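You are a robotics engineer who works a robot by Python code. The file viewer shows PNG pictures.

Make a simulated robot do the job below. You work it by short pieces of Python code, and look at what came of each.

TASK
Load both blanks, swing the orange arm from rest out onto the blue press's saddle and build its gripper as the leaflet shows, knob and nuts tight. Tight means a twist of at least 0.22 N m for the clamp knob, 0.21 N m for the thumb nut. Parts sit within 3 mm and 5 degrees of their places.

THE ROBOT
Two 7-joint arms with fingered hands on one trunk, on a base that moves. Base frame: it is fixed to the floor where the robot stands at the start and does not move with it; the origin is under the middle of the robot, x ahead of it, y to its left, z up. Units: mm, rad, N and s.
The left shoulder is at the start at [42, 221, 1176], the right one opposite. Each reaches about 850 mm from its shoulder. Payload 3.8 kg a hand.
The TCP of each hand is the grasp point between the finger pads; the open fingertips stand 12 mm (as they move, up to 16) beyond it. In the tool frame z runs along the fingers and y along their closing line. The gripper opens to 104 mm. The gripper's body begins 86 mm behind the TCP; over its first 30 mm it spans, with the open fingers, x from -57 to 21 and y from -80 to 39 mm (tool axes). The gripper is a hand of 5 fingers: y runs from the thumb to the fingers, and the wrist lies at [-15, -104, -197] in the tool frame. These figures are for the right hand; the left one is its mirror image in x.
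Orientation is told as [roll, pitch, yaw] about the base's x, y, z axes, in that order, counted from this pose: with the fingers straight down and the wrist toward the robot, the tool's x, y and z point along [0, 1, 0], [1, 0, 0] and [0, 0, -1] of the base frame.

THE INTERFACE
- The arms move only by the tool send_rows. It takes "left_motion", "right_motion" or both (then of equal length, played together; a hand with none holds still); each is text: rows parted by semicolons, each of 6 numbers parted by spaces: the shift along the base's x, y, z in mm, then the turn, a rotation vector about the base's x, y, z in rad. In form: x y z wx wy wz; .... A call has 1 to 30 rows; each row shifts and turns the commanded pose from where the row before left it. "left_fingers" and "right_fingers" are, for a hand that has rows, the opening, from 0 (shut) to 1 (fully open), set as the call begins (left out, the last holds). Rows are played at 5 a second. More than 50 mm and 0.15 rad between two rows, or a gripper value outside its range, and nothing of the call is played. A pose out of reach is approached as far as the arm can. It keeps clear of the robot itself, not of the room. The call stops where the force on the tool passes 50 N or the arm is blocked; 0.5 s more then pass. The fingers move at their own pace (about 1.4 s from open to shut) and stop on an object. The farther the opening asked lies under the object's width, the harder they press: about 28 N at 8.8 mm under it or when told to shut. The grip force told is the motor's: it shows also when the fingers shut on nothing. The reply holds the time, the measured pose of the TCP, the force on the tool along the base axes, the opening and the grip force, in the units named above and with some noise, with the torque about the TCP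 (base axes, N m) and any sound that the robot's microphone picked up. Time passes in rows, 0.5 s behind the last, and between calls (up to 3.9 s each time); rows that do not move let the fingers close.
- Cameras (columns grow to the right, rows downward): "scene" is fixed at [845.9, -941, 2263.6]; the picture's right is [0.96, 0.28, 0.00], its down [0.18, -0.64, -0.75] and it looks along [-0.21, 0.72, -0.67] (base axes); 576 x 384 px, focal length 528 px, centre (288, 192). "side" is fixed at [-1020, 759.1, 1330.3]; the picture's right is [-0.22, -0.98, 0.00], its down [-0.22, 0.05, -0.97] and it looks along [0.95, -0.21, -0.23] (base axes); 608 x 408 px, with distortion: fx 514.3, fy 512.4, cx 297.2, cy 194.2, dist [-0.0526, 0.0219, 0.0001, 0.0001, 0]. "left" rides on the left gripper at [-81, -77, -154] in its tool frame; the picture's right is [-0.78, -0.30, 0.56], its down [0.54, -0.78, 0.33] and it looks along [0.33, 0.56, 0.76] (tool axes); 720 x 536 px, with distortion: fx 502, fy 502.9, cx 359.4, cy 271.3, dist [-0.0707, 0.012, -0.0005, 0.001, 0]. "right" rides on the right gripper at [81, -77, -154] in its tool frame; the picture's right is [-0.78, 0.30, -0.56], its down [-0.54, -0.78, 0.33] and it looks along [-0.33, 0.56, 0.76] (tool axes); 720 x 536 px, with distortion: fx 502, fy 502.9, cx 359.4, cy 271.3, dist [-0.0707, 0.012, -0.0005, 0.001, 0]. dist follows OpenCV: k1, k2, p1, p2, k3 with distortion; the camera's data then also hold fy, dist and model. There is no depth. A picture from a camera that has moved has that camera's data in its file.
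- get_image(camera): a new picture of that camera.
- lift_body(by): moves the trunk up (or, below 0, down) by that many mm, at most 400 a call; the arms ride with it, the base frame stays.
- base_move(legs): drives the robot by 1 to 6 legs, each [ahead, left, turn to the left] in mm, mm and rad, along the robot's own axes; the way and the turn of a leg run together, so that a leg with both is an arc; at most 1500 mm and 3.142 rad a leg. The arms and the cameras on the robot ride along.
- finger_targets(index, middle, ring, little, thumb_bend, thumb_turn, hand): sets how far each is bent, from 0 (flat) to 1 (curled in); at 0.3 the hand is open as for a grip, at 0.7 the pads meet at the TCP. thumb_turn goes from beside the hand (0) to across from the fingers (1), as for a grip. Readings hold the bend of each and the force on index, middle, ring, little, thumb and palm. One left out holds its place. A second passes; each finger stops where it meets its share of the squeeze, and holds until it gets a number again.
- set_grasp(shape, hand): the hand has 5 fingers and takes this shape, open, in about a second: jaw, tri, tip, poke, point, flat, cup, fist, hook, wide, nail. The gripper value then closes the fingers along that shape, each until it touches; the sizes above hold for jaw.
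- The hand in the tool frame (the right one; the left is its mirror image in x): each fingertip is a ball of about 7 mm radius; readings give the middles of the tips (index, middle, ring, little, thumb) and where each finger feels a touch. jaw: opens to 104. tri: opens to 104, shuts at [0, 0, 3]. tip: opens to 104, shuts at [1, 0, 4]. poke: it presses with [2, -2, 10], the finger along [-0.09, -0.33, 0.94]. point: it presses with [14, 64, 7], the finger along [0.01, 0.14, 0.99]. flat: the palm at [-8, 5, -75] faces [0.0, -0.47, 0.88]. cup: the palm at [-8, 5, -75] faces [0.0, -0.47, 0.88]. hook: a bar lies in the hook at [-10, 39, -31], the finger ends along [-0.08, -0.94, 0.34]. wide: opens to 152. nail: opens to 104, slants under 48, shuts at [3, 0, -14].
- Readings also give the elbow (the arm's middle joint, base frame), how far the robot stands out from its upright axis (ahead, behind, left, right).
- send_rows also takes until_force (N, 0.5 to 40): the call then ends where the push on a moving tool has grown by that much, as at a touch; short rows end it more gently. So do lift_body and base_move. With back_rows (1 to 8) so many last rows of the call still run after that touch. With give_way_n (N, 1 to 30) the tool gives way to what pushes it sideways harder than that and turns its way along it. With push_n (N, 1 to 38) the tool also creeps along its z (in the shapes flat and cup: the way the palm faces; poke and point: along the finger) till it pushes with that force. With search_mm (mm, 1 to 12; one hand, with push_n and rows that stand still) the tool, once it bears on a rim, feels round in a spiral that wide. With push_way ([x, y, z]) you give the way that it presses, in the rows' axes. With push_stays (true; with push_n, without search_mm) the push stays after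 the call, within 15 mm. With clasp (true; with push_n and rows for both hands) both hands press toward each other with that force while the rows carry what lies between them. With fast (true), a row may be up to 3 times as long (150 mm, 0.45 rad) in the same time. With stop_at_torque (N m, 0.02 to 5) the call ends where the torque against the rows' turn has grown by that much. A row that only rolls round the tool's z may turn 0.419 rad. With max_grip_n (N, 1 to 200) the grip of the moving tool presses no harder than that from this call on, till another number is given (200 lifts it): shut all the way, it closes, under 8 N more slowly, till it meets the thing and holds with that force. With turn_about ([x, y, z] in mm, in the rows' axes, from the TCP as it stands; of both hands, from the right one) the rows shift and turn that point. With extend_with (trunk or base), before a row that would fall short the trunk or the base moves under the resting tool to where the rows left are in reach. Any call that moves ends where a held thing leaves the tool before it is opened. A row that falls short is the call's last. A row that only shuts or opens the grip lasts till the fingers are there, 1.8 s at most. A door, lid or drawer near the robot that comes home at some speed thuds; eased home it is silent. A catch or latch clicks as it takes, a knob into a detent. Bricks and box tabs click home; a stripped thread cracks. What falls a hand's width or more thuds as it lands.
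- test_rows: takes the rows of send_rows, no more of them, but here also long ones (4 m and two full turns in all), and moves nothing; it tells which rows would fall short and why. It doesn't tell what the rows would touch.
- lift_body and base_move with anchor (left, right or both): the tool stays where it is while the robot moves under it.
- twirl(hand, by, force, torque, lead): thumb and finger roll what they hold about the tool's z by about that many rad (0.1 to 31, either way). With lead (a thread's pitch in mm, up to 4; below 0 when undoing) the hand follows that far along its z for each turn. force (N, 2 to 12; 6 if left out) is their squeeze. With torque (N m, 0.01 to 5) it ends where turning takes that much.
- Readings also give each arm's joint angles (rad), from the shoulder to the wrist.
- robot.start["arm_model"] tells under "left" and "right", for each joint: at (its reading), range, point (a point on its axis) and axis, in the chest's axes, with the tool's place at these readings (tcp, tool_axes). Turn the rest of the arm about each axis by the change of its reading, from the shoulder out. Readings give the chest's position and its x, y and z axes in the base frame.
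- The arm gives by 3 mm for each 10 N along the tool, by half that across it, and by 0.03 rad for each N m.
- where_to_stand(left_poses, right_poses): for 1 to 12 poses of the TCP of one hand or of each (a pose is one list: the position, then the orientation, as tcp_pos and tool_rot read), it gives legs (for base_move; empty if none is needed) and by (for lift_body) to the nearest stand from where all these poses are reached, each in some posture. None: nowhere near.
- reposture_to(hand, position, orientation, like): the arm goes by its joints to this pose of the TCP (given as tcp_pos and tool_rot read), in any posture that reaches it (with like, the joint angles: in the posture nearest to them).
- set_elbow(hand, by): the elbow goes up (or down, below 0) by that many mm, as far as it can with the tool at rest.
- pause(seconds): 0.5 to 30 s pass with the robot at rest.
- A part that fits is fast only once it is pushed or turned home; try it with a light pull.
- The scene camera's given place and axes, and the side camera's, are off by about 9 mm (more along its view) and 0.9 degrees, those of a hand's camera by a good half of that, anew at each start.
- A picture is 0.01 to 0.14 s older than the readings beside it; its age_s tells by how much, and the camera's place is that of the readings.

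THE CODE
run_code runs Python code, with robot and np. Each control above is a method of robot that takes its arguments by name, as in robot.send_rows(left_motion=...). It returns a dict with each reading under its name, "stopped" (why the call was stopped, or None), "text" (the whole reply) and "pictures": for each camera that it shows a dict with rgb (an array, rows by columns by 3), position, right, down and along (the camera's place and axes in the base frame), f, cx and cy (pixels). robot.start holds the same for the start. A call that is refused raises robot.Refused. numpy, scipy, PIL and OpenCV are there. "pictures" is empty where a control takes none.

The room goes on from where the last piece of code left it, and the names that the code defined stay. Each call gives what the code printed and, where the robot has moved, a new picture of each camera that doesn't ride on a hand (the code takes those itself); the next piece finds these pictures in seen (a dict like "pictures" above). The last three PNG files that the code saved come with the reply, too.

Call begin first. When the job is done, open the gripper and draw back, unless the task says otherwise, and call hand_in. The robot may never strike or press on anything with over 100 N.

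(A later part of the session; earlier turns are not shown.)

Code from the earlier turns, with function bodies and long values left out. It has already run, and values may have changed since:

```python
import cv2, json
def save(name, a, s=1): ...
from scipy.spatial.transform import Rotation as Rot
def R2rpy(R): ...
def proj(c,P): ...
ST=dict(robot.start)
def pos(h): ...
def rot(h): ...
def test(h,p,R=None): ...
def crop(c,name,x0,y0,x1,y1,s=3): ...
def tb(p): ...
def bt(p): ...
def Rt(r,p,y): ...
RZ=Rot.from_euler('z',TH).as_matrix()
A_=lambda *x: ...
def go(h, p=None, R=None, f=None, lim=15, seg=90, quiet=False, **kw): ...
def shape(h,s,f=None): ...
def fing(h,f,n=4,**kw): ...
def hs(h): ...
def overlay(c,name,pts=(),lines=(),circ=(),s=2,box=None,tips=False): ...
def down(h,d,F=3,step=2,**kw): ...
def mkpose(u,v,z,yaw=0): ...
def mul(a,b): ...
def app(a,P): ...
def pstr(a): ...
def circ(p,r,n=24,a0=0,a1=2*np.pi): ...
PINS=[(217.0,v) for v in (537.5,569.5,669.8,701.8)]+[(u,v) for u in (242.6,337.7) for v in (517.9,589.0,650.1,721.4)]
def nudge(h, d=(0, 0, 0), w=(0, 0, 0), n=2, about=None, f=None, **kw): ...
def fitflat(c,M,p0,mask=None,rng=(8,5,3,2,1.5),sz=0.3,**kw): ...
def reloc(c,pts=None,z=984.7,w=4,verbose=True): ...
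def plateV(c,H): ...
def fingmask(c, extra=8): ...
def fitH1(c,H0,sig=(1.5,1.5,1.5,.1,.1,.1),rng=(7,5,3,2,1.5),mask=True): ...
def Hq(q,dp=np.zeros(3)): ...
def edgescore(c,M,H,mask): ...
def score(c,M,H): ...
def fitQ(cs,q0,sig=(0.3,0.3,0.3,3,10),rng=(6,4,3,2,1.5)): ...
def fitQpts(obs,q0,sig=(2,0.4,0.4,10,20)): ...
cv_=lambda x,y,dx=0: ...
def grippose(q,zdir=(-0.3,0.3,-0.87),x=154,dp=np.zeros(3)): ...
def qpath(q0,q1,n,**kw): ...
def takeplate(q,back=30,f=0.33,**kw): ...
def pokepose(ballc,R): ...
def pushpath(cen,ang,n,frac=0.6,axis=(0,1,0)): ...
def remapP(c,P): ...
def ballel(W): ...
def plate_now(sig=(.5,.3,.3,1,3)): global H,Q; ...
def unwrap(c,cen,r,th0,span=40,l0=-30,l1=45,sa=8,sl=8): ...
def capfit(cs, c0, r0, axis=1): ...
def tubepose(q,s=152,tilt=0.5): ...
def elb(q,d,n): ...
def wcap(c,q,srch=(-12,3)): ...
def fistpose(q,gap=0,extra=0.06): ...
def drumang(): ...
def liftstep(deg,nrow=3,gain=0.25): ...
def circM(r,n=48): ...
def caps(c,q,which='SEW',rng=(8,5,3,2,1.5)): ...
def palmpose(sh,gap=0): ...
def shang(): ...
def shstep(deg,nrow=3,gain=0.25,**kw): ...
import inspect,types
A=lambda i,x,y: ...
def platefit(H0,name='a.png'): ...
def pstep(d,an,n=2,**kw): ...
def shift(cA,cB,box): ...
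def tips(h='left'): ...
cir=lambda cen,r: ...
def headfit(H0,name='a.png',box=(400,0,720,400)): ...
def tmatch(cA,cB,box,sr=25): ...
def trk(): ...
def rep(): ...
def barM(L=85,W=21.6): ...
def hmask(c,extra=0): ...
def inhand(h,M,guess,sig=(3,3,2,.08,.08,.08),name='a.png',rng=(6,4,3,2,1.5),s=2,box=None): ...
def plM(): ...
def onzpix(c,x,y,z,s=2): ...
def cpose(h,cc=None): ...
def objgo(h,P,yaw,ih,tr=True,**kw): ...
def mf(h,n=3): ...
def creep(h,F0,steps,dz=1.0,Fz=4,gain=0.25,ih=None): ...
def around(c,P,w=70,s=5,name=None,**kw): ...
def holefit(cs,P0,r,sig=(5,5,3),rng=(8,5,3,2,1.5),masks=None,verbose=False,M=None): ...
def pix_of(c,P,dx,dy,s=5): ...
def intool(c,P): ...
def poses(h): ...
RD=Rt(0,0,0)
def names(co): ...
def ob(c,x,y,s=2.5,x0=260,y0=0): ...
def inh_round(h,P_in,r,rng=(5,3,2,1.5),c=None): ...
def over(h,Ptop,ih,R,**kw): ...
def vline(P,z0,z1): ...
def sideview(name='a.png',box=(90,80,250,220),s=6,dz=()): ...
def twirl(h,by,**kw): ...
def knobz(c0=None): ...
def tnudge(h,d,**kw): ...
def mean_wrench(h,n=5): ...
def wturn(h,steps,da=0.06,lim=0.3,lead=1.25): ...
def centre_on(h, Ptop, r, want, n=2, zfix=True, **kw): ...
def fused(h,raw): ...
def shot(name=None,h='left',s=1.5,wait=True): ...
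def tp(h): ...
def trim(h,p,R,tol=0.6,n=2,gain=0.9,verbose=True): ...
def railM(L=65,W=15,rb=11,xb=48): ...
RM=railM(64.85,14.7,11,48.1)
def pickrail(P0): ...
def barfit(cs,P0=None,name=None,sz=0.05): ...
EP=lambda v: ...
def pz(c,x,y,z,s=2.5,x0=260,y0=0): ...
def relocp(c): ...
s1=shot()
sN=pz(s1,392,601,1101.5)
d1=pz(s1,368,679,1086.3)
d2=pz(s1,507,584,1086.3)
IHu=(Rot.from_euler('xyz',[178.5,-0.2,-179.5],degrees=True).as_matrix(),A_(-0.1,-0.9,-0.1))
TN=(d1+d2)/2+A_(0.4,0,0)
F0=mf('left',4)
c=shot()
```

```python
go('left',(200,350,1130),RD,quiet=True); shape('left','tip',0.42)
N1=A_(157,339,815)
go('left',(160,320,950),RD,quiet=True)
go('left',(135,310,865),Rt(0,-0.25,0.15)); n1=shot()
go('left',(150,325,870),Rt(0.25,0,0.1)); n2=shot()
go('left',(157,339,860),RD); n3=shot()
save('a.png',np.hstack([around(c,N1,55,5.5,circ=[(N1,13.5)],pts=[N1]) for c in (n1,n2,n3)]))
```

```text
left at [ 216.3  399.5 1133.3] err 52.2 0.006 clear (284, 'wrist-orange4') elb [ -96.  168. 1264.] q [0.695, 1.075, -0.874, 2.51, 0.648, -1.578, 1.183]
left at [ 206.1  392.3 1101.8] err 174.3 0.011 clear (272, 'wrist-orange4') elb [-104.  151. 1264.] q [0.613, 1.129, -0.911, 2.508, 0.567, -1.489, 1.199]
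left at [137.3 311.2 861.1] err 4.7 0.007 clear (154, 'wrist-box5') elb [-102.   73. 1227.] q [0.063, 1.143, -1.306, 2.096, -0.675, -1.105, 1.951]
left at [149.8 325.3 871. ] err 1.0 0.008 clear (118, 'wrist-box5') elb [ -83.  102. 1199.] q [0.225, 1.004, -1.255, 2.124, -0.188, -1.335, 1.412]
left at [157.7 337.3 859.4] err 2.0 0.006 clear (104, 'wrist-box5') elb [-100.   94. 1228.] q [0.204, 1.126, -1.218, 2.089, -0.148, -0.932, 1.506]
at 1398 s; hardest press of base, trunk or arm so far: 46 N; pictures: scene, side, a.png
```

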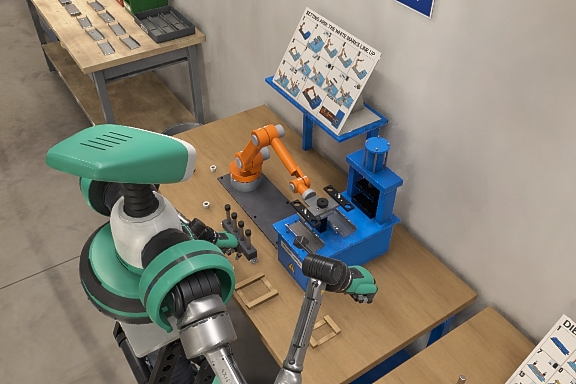

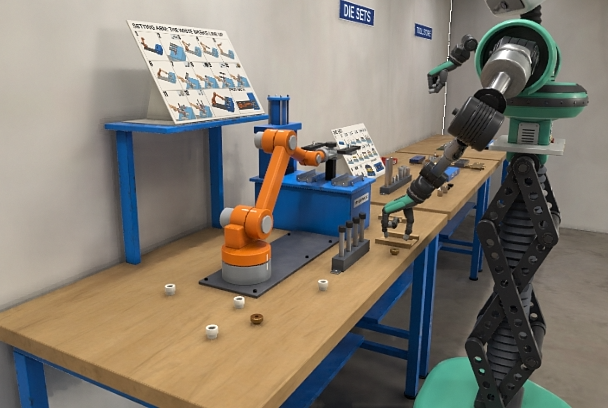

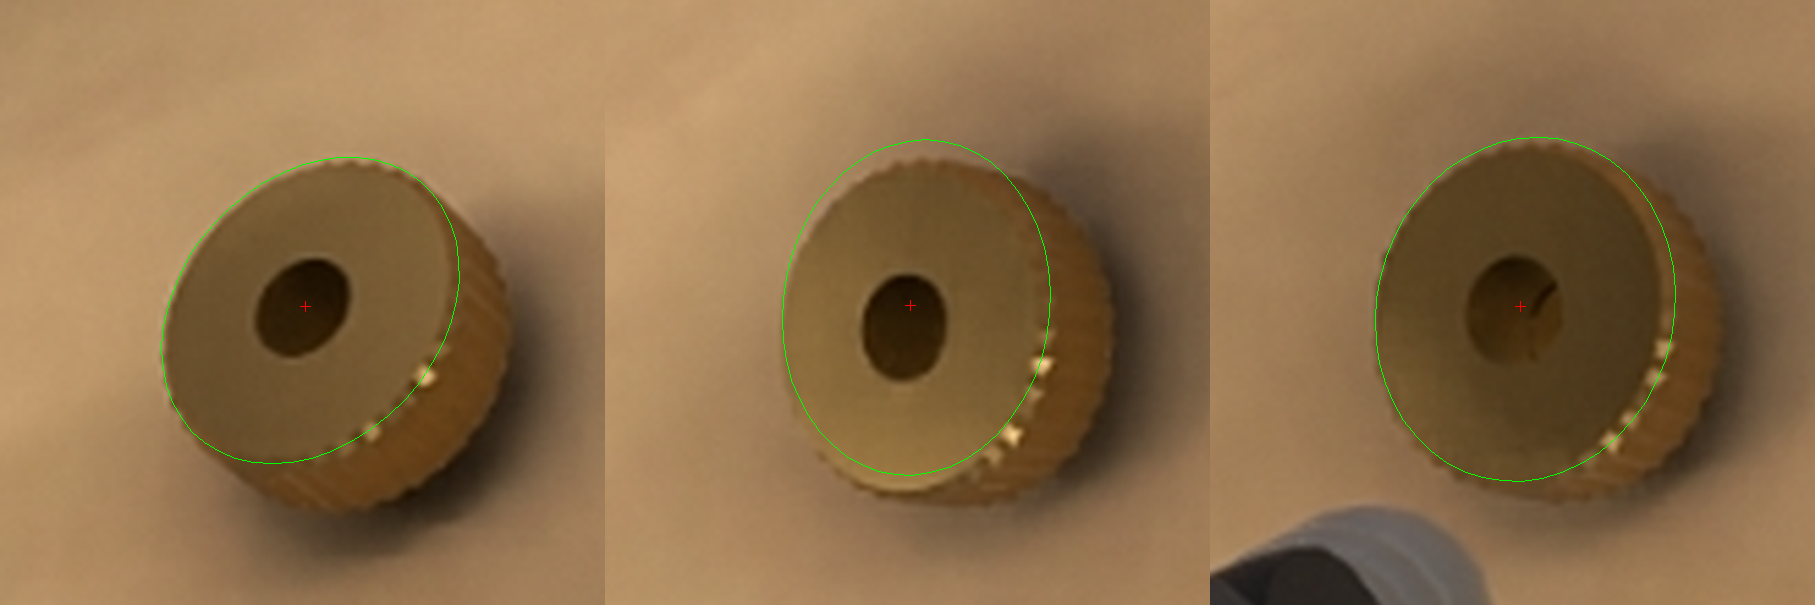

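```python
_go=go
def go(h,p=None,R=None,f=None,lim=15,seg=90,quiet=False,**kw):
    p0=pos(h);Ra=rot(h); pb=p0 if p is None else bt(p); R=Ra if R is None else R
    t_=test(h,pb,R).split('\n')[0]
    if 'every row' not in t_: raise RuntimeError('would fall short: '+t_[:250])
    r=_go(h,p,R,f,lim,seg,quiet,**kw)
    if np.linalg.norm(pos(h)-pb)>12: raise RuntimeError('fell short')
    return r
N1=holefit([n1,n2,n3],N1,4.3,rng=(4,3,2,1.5),verbose=True)
def pickround(h,P,r,ztop,R,hover=20,sig_z=0.01,box=(220,200,520,536),rim=13.5):
    # go down so that the part's top is ztop (tool z) from the TCP
    go(h,P+A_(0,0,hover),R,step=10,quiet=True); c=shot(None,h); P=holefit([c],P,r,sig=(5,5,sig_z),rng=(6,3,2,1.5)); e=P-tb(c['tcp']); print(P.round(1),e.round(1))
    nudge(h,(e[0],e[1],0),n=1)
    r_=down(h,-e[2]-ztop,F=2,step=2)
    c=shot(None,h); P=holefit([c],P,r,sig=(5,5,sig_z),rng=(5,3,2,1.5)); it=intool(c,P); print(P.round(1),'in tool',it.round(1))
    overlay(c,'a.png',circ=[(P,rim),(P,r)],s=3,box=box); return P,it
P,it=pickround('left',N1,4.3,0.0,RD)
```

```text
fit pos [156.66 338.79 815.47] rpy(deg) [0. 0. 0.] n 77 / 96 med 0.26
[156.3 339.1 815.5] [ -0.8  -2.3 -20.6]
left p [155.8 338.5 814.7] F [-0.2  0.2 -0.4] M [0.   0.01 0.01] w 43.6 g 0.1 ff [0.0, 0.0, 0.0, 0.0, 0.0, 0.0] stop None
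[156.9 338.  815.5] in tool [-0.5  0.4 -0.6]
at 1404 s; hardest press of base, trunk or arm so far: 46 N; pictures: scene, side, a.png
```

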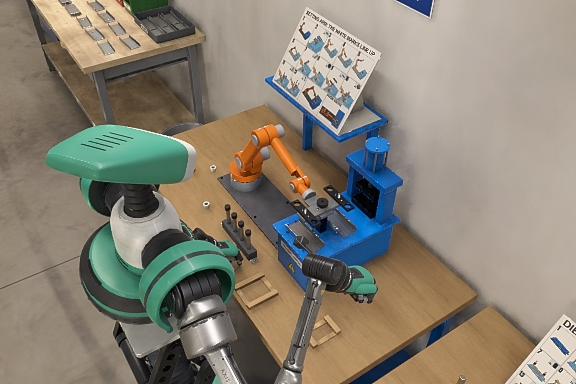

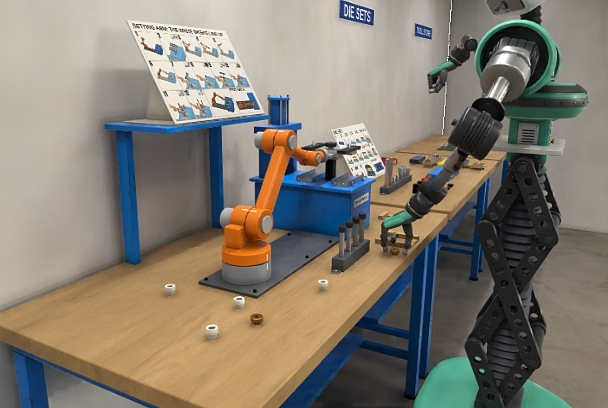

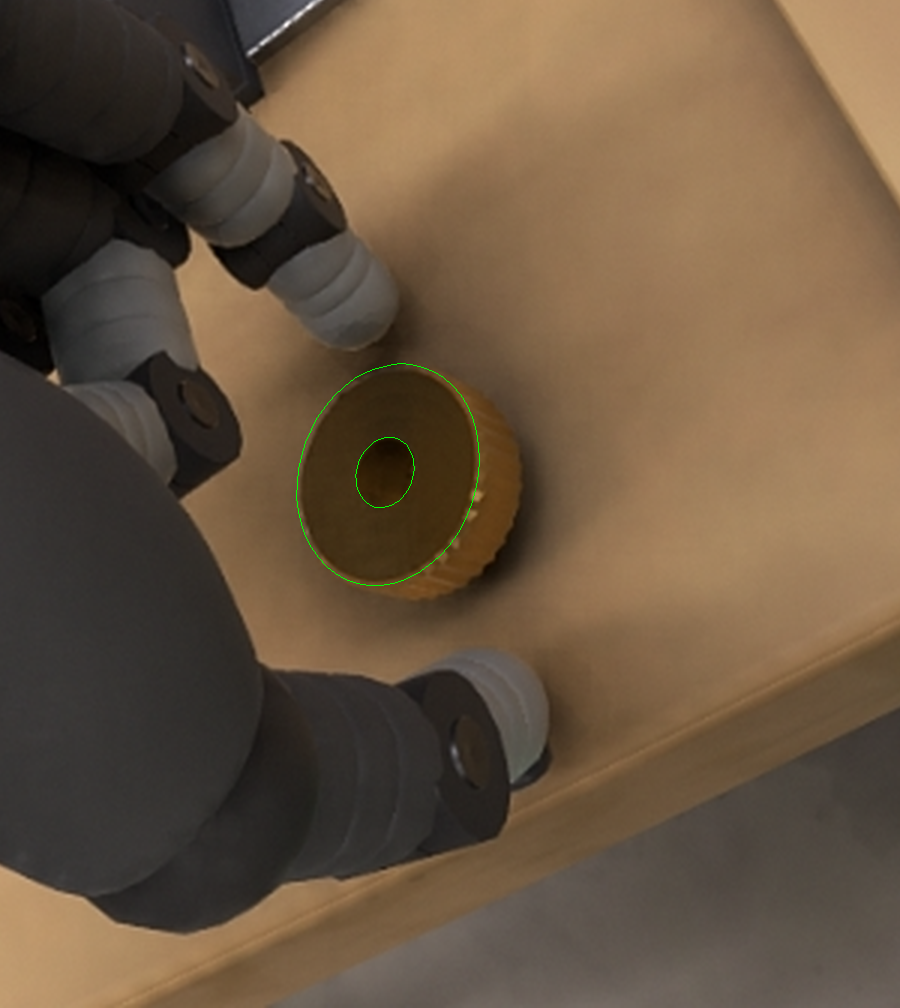

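```python
fing('left',0.0,n=6,max_grip_n=4); fing('left',0.0,n=3,max_grip_n=10); hs('left'); print(ST['left_touch'])
nudge('left',(0,0,25),n=4); NIH,P,c=inh_round('left',it,4.3); print(NIH); cN0=c
go('left',(160,339,960),RD,step=25,quiet=True); go('left',(235,400,1020),RD,step=25,quiet=True); go('left',(255,480,1145),RD,step=25,quiet=True)
go('left',(258,655,1135),RD,step=25); s1=shot(); NIH,P,c=inh_round('left',NIH,4.3,c=s1); print(NIH)
overlay(s1,'a.png',pts=[(*p,984.7) for p in PINS]+EP(686)+[(292.6,619.9,1103.2)],s=2.5,box=(260,0,720,536),circ=[(P,13.5),(P,4.3),(P-A_(0,0,10),13.5)])
```

```text
left p [155.7 338.5 814.3] F [-0.2  0.2  0.2] M [ 0.01 -0.01  0.01] w 22.9 g 10.0 ff [8.9, 0.1, 0.0, 0.0, 8.9, 0.1] stop None
[[0.8, 13.0, 4.4], None, None, None, [-0.2, -13.8, 2.7]]
[-0.076 -0.829 -0.564]
left at [ 259.8  652.6 1136.7] err 3.5 0.005 clear (145, 'wrist-orange4') elb [  42.  301. 1256.] q [1.065, 0.454, -0.942, 1.438, 0.609, -1.377, 0.745]
[-0.082 -0.536 -0.563]
at 1419 s; hardest press of base, trunk or arm so far: 46 N; pictures: scene, side, a.png
```

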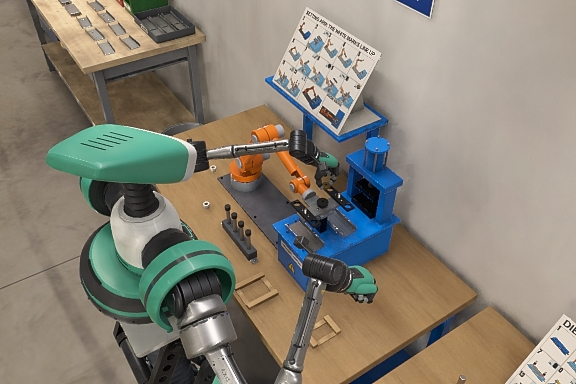

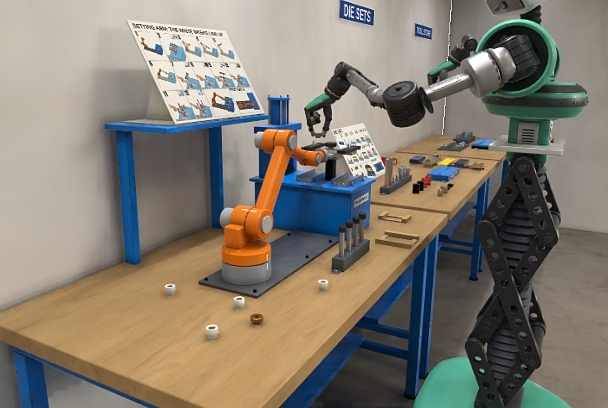

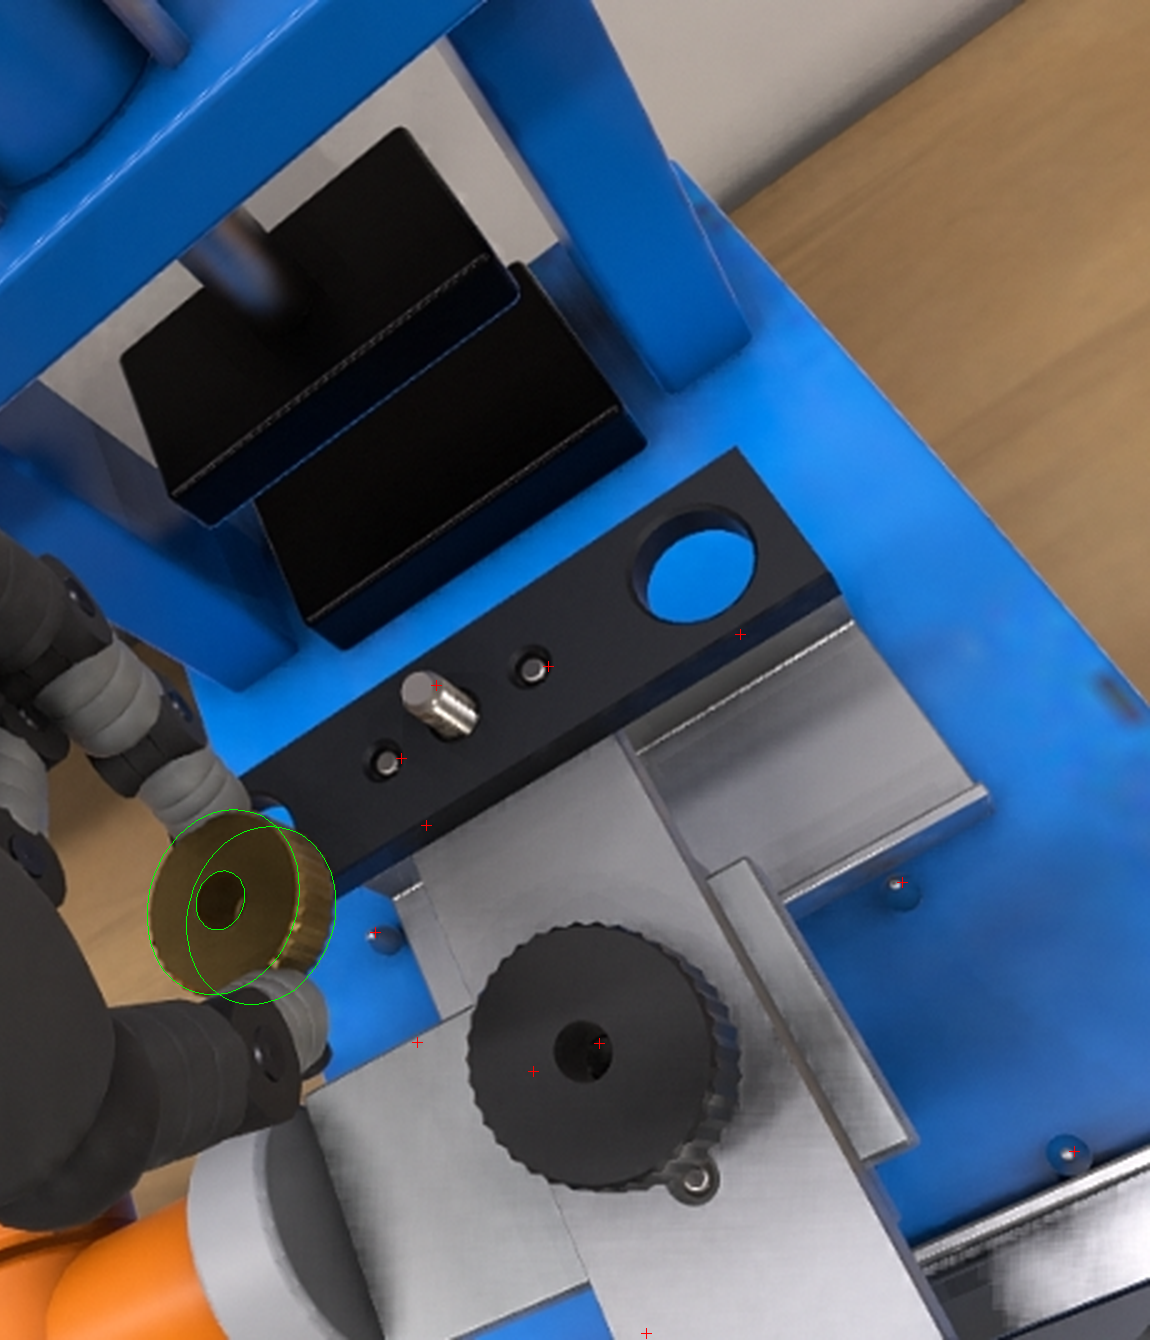

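```python
def railfit(c,v,z=1089.5,u=291.5,extra=None):
    m=hmask(c)
    if extra is not None:
        x,y=proj(c,bt(extra[0]))[0]; cv2.circle(m,(int(x),int(y)),int(extra[1]),0,-1)
    return fitflat(c,RM,mkpose(u,v,z),m,rng=(7,5,3,2,1.5),sz=0.03)
po=railfit(s1,685.6,extra=(P,45)); print(pz(s1,418,690,1102.5))
s1r=reloc(dict(s1)); railfit(s1r,685.6,extra=(P,45))
def nut_over(P0,ih,R,h='left',H=15.0):
    go(h,over(h,P0+A_(0,0,H+14),ih,R),R,step=15,quiet=True); go(h,over(h,P0+A_(0,0,H+4.5),ih,R),R,step=5,quiet=True)
    for i in range(3):
        c=shot(None,h); ih,Pn,_=inh_round(h,ih,4.3,c=c); po=railfit(c,P0[1],u=P0[0],extra=(Pn-A_(0,0,5),50)); e=po[1]-Pn; print('nut',Pn.round(1),'off',e.round(1))
        if np.hypot(e[0],e[1])<0.5: break
        nudge(h,(e[0],e[1],0),n=1)
    overlay(c,'a.png',circ=[(Pn,13.5),(Pn,4.3),(app(po,[(48.1,0,0)])[0],11),(app(po,[(16,0,0)])[0],4.1)],s=3,box=(260,200,600,500)); return ih
NIH=nut_over(A_(291.5,685.6,1102.5),NIH,RD)
```

```text
fit pos [ 290.56  686.12 1089.5 ] rpy(deg) [-0.07 -0.01  0.45] n 198 / 276 med 0.27
[ 289.918  686.602 1102.5  ]
reloc 3 [-1.357  0.069  0.028 -0.    -0.     0.   ] [-0.  -0.1 -0.  -0.   0.1  0. ]
fit pos [ 291.96  686.04 1089.5 ] rpy(deg) [-0.07 -0.    0.44] n 203 / 276 med 0.28
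fit pos [ 291.49  685.71 1089.49] rpy(deg) [-0.03  0.01  0.24] n 117 / 276 med 0.27
nut [ 292.3  685.2 1123.8] off [ -0.8   0.5 -34.3]
fit pos [ 291.61  686.07 1089.5 ] rpy(deg) [-0.03  0.02  0.44] n 124 / 276 med 0.36
nut [ 291.1  685.6 1123. ] off [  0.5   0.5 -33.5]
fit pos [ 291.57  686.06 1089.5 ] rpy(deg) [-0.04  0.02  0.44] n 121 / 276 med 0.27
nut [ 291.2  685.5 1123. ] off [  0.4   0.5 -33.5]
at 1424 s; hardest press of base, trunk or arm so far: 46 N; pictures: scene, side, a.png
```

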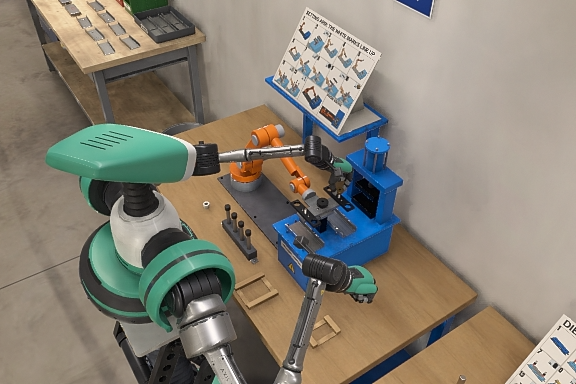

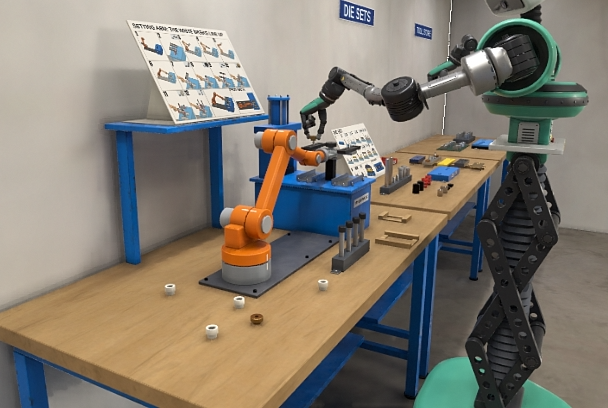

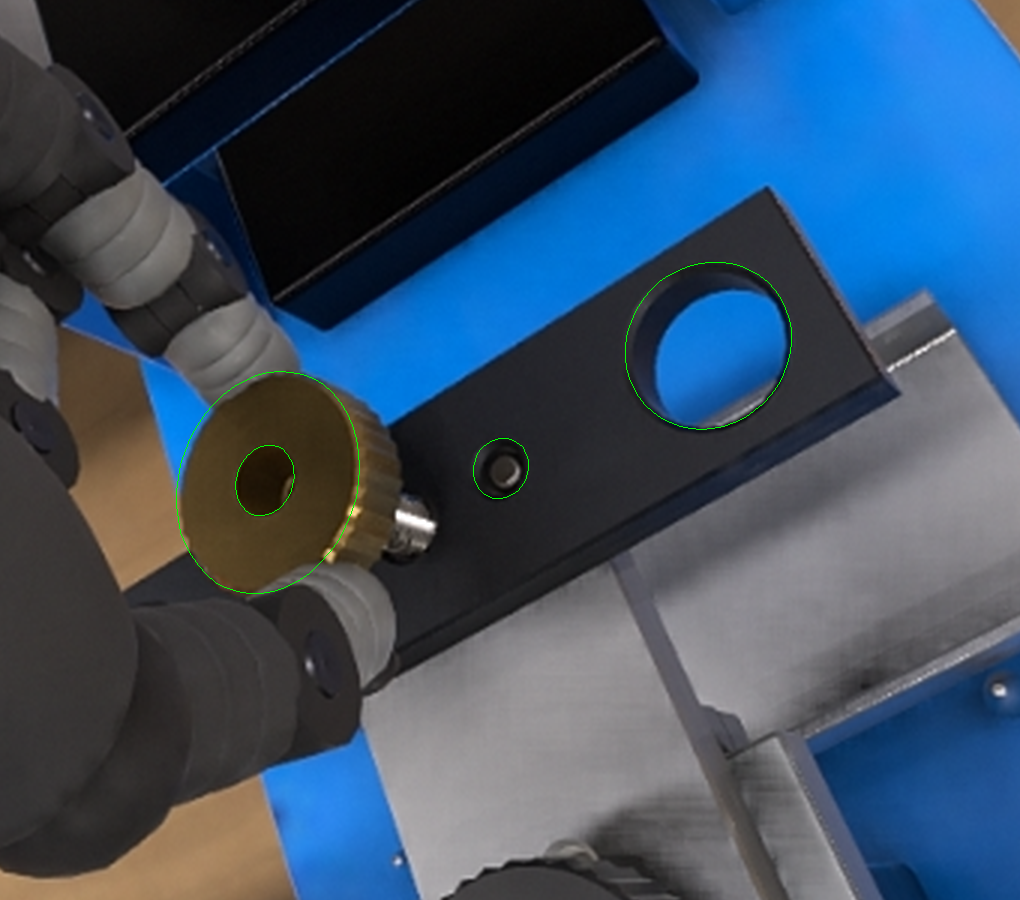

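```python
F0=mf('left',4); print(F0)
r=down('left',4,F=1.8,step=1)
NI=(np.eye(3),NIH)
F_=creep('left',F0,14,dz=1.1,Fz=2.2,ih=NI)
c=shot(); crop(c,'a.png',260,260,460,460,5)
```

```text
[ 0.011 -0.043 -0.65 ]
left p [ 292.5  686.6 1117.4] F [ 0.7 -0.5 -0.4] M [-0.01  0.01  0.03] w 22.4 g 9.9 ff [9.1, 0.0, 0.0, 0.1, 9.3, 0.1] stop None
[ 292.8  685.6 1118.1] F [-0.2 -0.4  0.1] M [ 0.01 -0.02  0.  ] [9.3, 0.0, 0.0, 0.0, 9.4, 0.0] None
[ 292.4  685.3 1117.1] F [-0.2  0.   0.3] M [-0.01  0.02  0.01] [9.6, 0.1, 0.0, 0.1, 9.3, 0.0] None
[ 293.1  684.7 1116.2] F [-0.2  0.   0.5] M [-0.04 -0.   -0.03] [9.3, 0.0, 0.1, 0.0, 9.5, 0.1] None
[ 292.5  685.5 1114.6] F [-0.7  0.   0.3] M [-0.01  0.01  0.02] [9.3, 0.0, 0.0, 0.1, 9.4, 0.1] None
[ 292.2  684.9 1113.7] F [-0.1 -0.2 -0.1] M [ 0.01 -0.    0.02] [9.6, 0.0, 0.0, 0.0, 9.5, 0.0] None
[ 291.8  684.8 1113.1] F [ 0.1 -0.1  0.2] M [ 0.02  0.03 -0.01] [9.5, 0.1, 0.1, 0.1, 9.5, 0.1] None
[ 292.4  684.9 1111.2] F [-0.8 -0.6  1.1] M [-0.   -0.03  0.02] [9.0, 0.1, 0.0, 0.0, 9.6, 0.0] None
[ 292.2  685.5 1110.8] F [-0.6 -0.5  3.6] M [0.04 0.01 0.02] [9.2, 0.0, 0.1, 0.0, 9.3, 0.0] None
at 1435 s; hardest press of base, trunk or arm so far: 46 N; pictures: scene, side, a.png
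```

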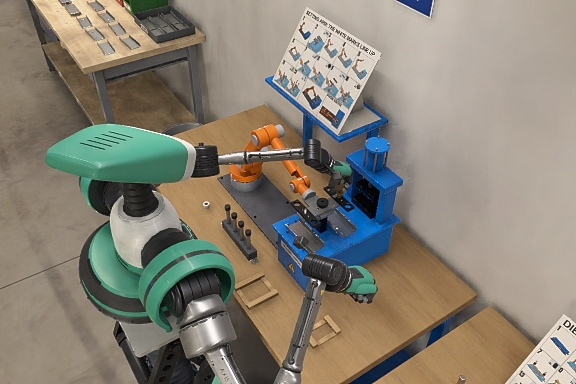

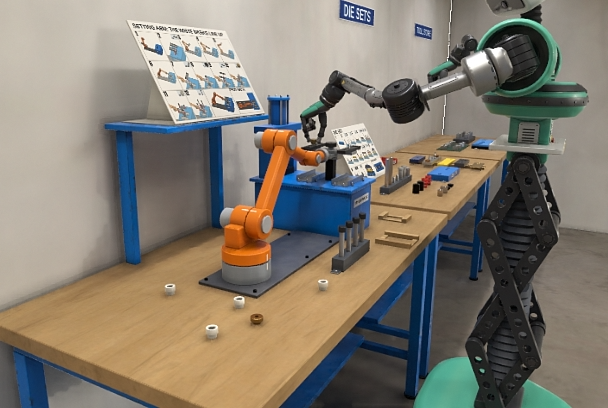

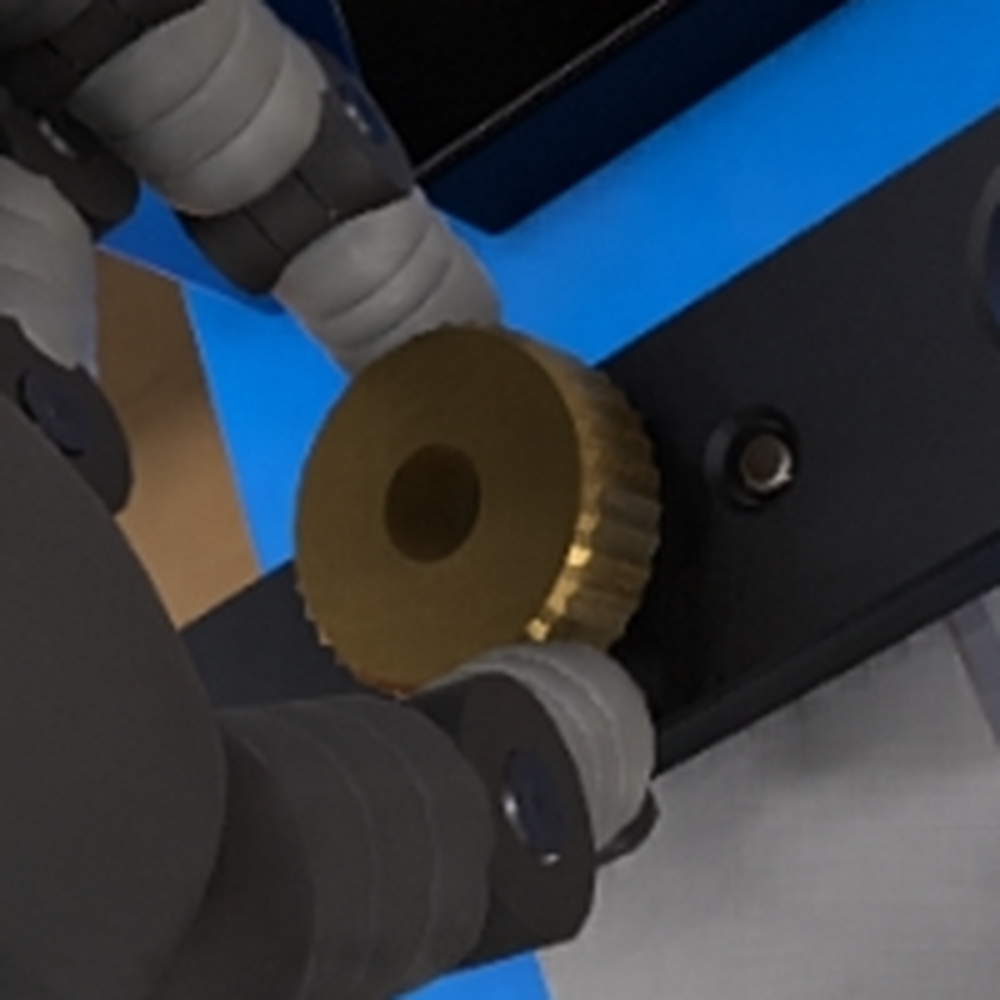

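```python
nudge('left',(-0.2,-0.1,0.9),n=1)
def nutz(v,u=291.6,name='a.png'):
    c=shot(); po=railfit(c,v,u=u,extra=(A_(u,v,1103),52))
    best=None
    for z in np.arange(1102,1113,0.25):
        M=np.vstack([circ((0,0,0),4.3,24),circ((0,0,0),13.2,40)]); s=edgescore(c,M,mkpose(po[1][0],po[1][1],z),hmask(c)) 
        if best is None or s>best[0]: best=(s,z)
    P=A_(po[1][0],po[1][1],best[1]); print('nut top over rail %.2f'%(best[1]-po[1][2]),'in tool',intool(c,P).round(1))
    overlay(c,name,circ=[(P,13.5),(P,4.3)],s=5,box=(260,260,460,460)); return P,c
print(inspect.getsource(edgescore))
r=twirl('left',12.5,force=6,torque=0.12,lead=1.25); P,c=nutz(686)
```

```text
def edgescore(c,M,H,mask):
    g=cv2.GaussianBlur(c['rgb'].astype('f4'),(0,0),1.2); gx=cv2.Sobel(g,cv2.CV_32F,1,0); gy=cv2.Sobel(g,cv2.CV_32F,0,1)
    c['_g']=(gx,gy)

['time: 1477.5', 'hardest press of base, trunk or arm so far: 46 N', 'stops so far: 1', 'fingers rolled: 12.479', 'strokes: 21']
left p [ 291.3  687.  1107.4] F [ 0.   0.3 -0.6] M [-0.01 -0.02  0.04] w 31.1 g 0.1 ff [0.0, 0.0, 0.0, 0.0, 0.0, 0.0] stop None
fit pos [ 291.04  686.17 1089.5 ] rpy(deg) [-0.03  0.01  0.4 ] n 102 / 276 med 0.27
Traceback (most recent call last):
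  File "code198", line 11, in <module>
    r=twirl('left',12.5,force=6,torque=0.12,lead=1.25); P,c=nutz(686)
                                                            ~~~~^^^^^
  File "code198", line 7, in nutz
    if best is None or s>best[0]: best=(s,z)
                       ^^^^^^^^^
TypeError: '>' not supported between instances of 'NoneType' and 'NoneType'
at 1478 s; hardest press of base, trunk or arm so far: 46 N; pictures: scene, side
```

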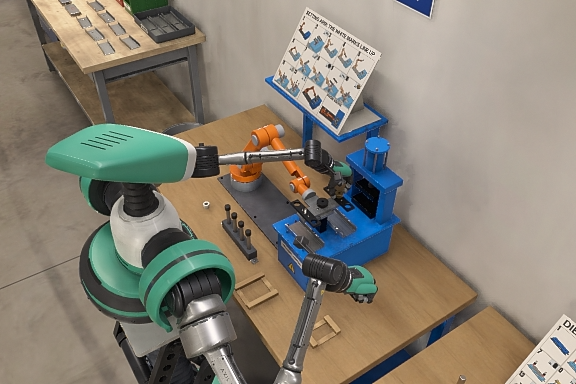

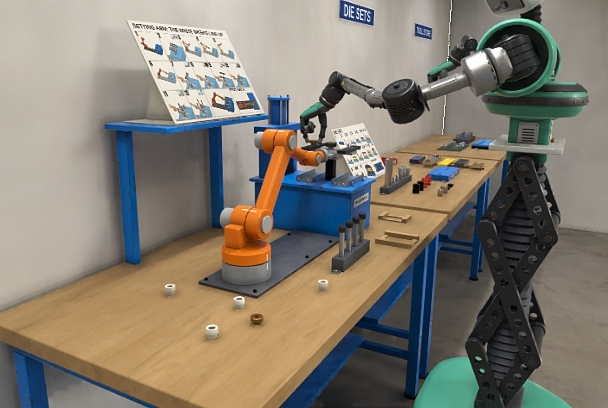

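```python
def nutz(v,u=291.6,name='a.png',z0=1107):
    c=shot(); po=railfit(c,v,u=u,extra=(A_(u,v,1103),52))
    P=holefit([c],(po[1][0],po[1][1],z0),4.3,sig=(6,6,.01),rng=(7,4,2,1.5))
    o=tb(c['position']); d=P-o; t=((po[1]-o)[:2]@d[:2])/(d[:2]@d[:2]); P=o+d*t
    print('nut top over rail %.2f'%(P[2]-po[1][2]),'lateral',(P-po[1])[:2].round(1),'in tool',intool(c,P).round(1))
    overlay(c,name,circ=[(P,13.5),(P,4.3)],s=5,box=(260,260,460,460)); return P,c
P,c=nutz(686)
```

```text
fit pos [ 291.03  686.21 1089.5 ] rpy(deg) [-0.03  0.01  0.37] n 101 / 276 med 0.26
nut top over rail 18.62 lateral [-0.2 -0.2] in tool [ 0.9 -0.9 -0.1]
at 1478 s; hardest press of base, trunk or arm so far: 46 N; pictures: scene, side, a.png
```

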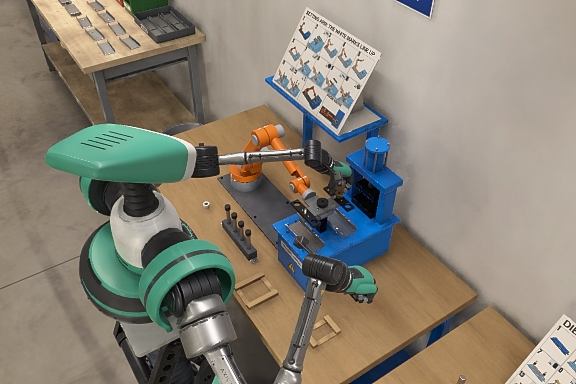

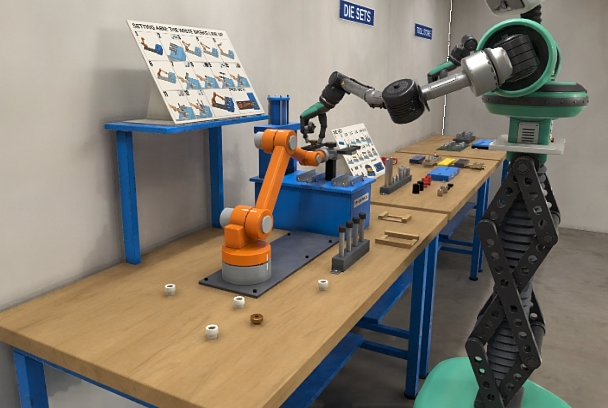

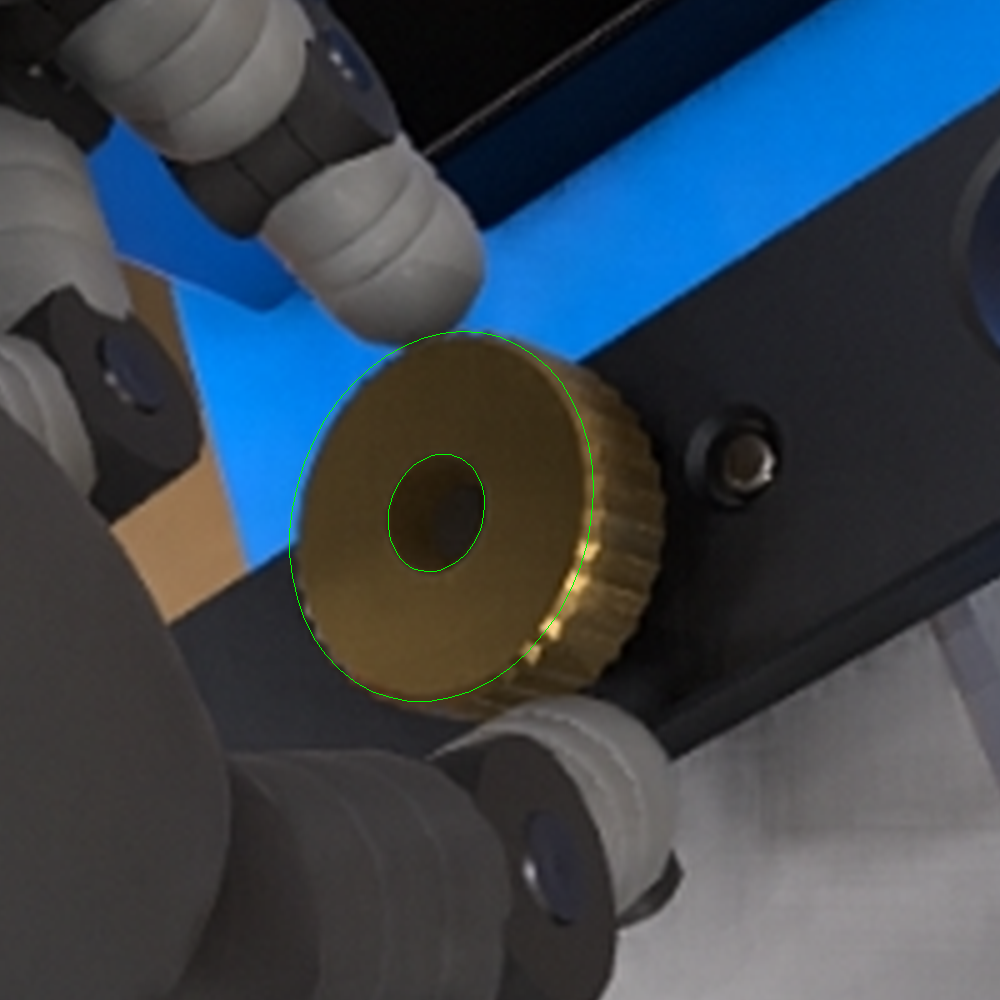

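```python
tnudge('left',(0.6,-0.6,0.6))
r=twirl('left',18,force=6,torque=0.12,lead=1.25); P,c=nutz(686,z0=1105.5); print(R2rpy(RZ.T@rot('left')))
```

```text
['time: 1525.8', 'hardest press of base, trunk or arm so far: 46 N', 'stops so far: 1', 'fingers rolled: 9.948', 'strokes: 16', 'stopped: the twist at the wrist rose to the torque asked for']
left p [ 289.9  687.4 1104.9] F [-0.4 -0.3 -1.3] M [ 0.01 -0.01  0.03] w 29.7 g 0.0 ff [0.1, 0.0, 0.1, 0.1, 0.1, 0.0] stop the twist at the wrist rose to the torque asked for
fit pos [ 291.81  686.22 1089.49] rpy(deg) [-0.03 -0.02  0.02] n 112 / 276 med 0.26
nut top over rail 16.20 lateral [-0.6 -0.1] in tool [-0.8  0.2 -0.4]
[-0.     0.005 -0.609]
at 1526 s; hardest press of base, trunk or arm so far: 46 N; pictures: scene, side, a.png
```

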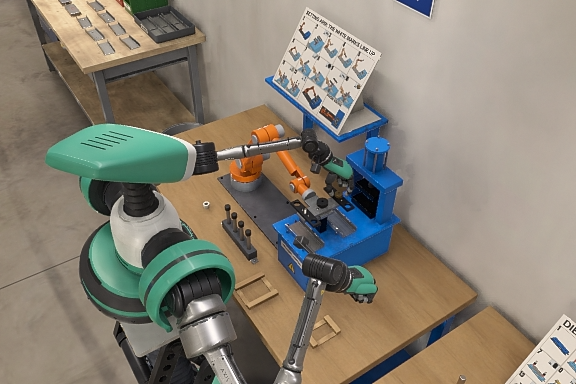

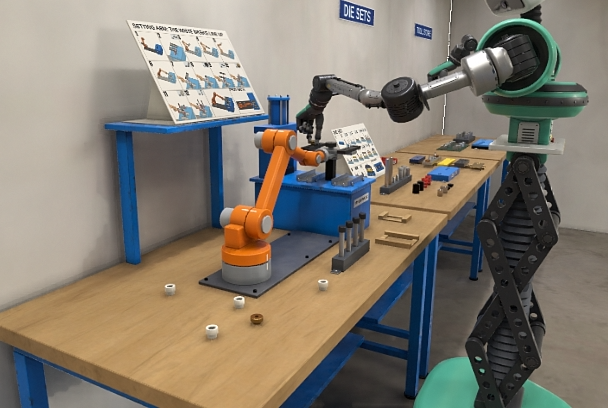

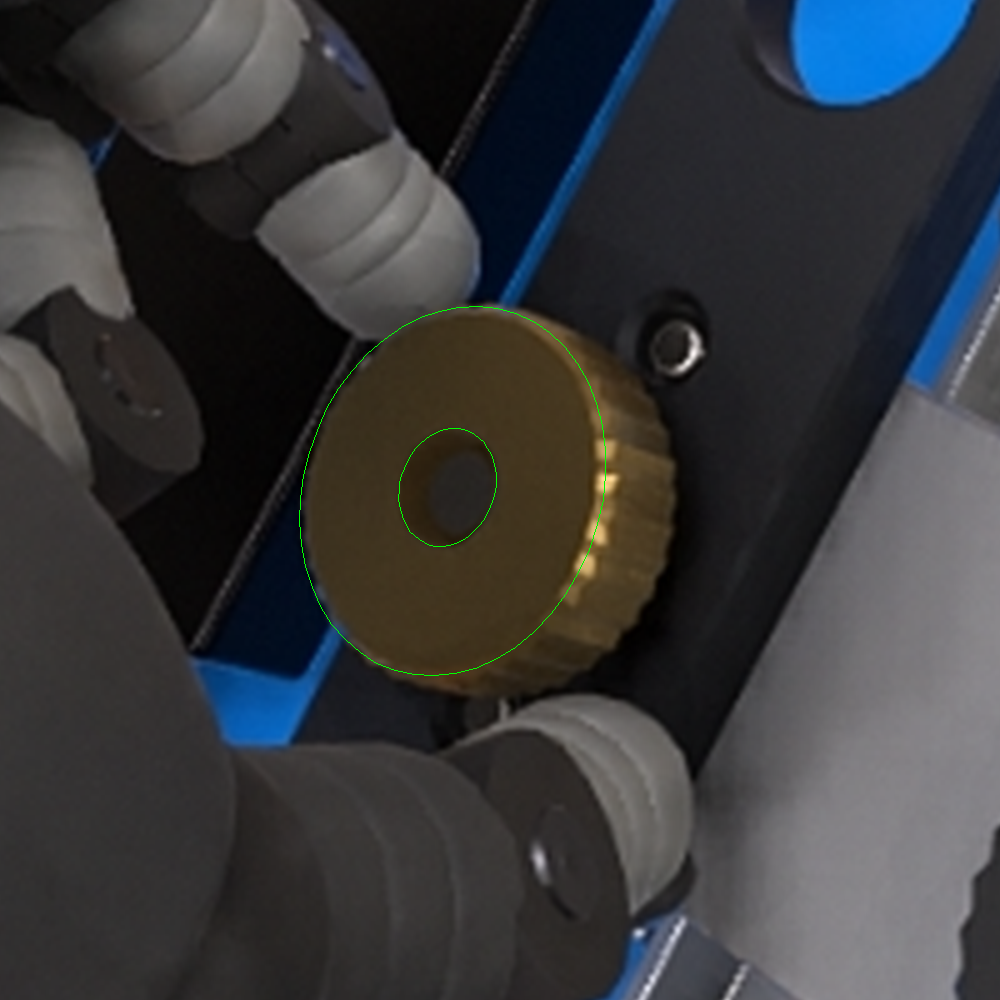

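```python
fing('left',0.37,n=3)
nudge('left',(0.6,0,-0.3),w=(0,0,0.9),n=7); hs('left')
P,c=nutz(686,z0=1105.5); it=intool(c,P); tnudge('left',it-A_(0.2,-0.3,-1.2))
fing('left',0.0,n=5,max_grip_n=8); hs('left')
fing('left',0.0,n=4,max_grip_n=200); hs('left'); print(ST['left_touch'])
wturn('left',14,lim=0.31); print(np.round(mean_wrench('left',6),3))
c=shot(wait=False); crop(c,'a.png',260,260,460,460,5)
```

```text
left p [ 291.6  686.5 1106.3] F [-0.1  0.3  0.3] M [-0.02 -0.01 -0.01] w 34.5 g 0.0 ff [0.0, 0.0, 0.0, 0.0, 0.0, 0.0] stop None
fit pos [ 290.82  685.83 1089.51] rpy(deg) [ 0.    0.02 -0.27] n 108 / 276 med 0.22
nut top over rail 17.10 lateral [-0.2 -0.3] in tool [ 1.  -0.3  0.1]
left p [ 291.5  686.  1104.9] F [ 0.1 -1.  -0.2] M [ 0.03 -0.05  0.02] w 20.3 g 8.4 ff [7.0, 0.0, 0.0, 0.1, 8.0, 0.1] stop None
left p [ 291.6  686.2 1104.8] F [ 0.3 -2.  -0.1] M [-0.03  0.02  0.03] w 17.2 g 27.6 ff [25.1, 0.0, 0.0, 0.0, 26.9, 0.1] stop None
[[0.1, 12.8, 4.1], None, None, None, [-0.2, -13.5, 2.8]]
0.06 Mz 0.06 F [ 1.1 -2.3  0.1] [24.9, 0.0, 0.0, 0.0, 27.2, 0.0] [[0.4, 16.4, 5.2], [-0.6, -17.9, 3.4]] None []
0.12 Mz 0.13 F [ 0.1 -1.9 -0.6] [26.1, 0.0, 0.0, 0.0, 27.9, 0.1] [[0.4, 16.4, 5.2], [-2.1, -17.7, 3.8]] None []
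0.18 Mz 0.15 F [ 0.1 -1.9 -0.2] [26.5, 0.0, 0.0, 0.0, 28.4, 0.0] [[0.4, 16.4, 5.2], [-3.1, -17.4, 3.1]] None []
0.24 Mz 0.18 F [ 0.  -0.9  0. ] [27.5, 0.0, 0.0, 0.1, 28.4, 0.0] [[0.4, 16.4, 5.2], [-3.1, -17.4, 3.1]] None []
0.30 Mz 0.18 F [-1.1 -0.5  0.4] [28.1, 0.0, 0.0, 0.0, 28.5, 0.0] [[-0.9, 16.9, 3.9], [-1.7, -16.7, 3.1]] None []
0.36 Mz 0.21 F [0.9 1.  0. ] [29.4, 0.0, 0.0, 0.0, 27.6, 0.1] [[-1.1, 18.1, 3.4], [-1.0, -17.6, 2.6]] None []
0.42 Mz 0.23 F [ 1.2  1.4 -1. ] [29.3, 0.0, 0.0, 0.1, 27.7, 0.0] [[-1.1, 18.1, 3.4], [-1.0, -17.6, 2.6]] None []
0.48 Mz 0.26 F [1.  1.3 0.5] [29.4, 0.0, 0.1, 0.0, 28.1, 0.0] [[0.0, 17.4, 3.1], [-1.0, -17.6, 2.6]] None []
0.54 Mz 0.26 F [1.2 1.8 0.1] [29.7, 0.0, 0.1, 0.0, 27.8, 0.0] [[0.0, 17.4, 3.1], [-1.0, -17.6, 2.6]] None []
0.60 Mz 0.30 F [ 0.1  0.1 -0.1] [28.8, 0.0, 0.2, 0.0, 29.4, 0.0] [[0.0, 17.4, 3.1], [-1.0, -17.6, 2.6]] None []
0.66 Mz 0.30 F [ 0.9  0.2 -0.1] [28.1, 0.0, 0.1, 0.1, 27.8, 0.0] [[0.0, 17.4, 3.1], [-1.0, -17.6, 2.6]] None []
0.72 Mz 0.34 F [ 1.1  1.1 -0.6] [28.8, 0.0, 0.0, 0.0, 27.3, 0.0] [[0.0, 17.4, 3.1], [-1.0, -17.6, 2.6]] None []
[[ 1.289  0.88  -0.333]
 [ 0.045 -0.031  0.325]]
at 1545 s; hardest press of base, trunk or arm so far: 46 N; pictures: scene, side, a.png
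```

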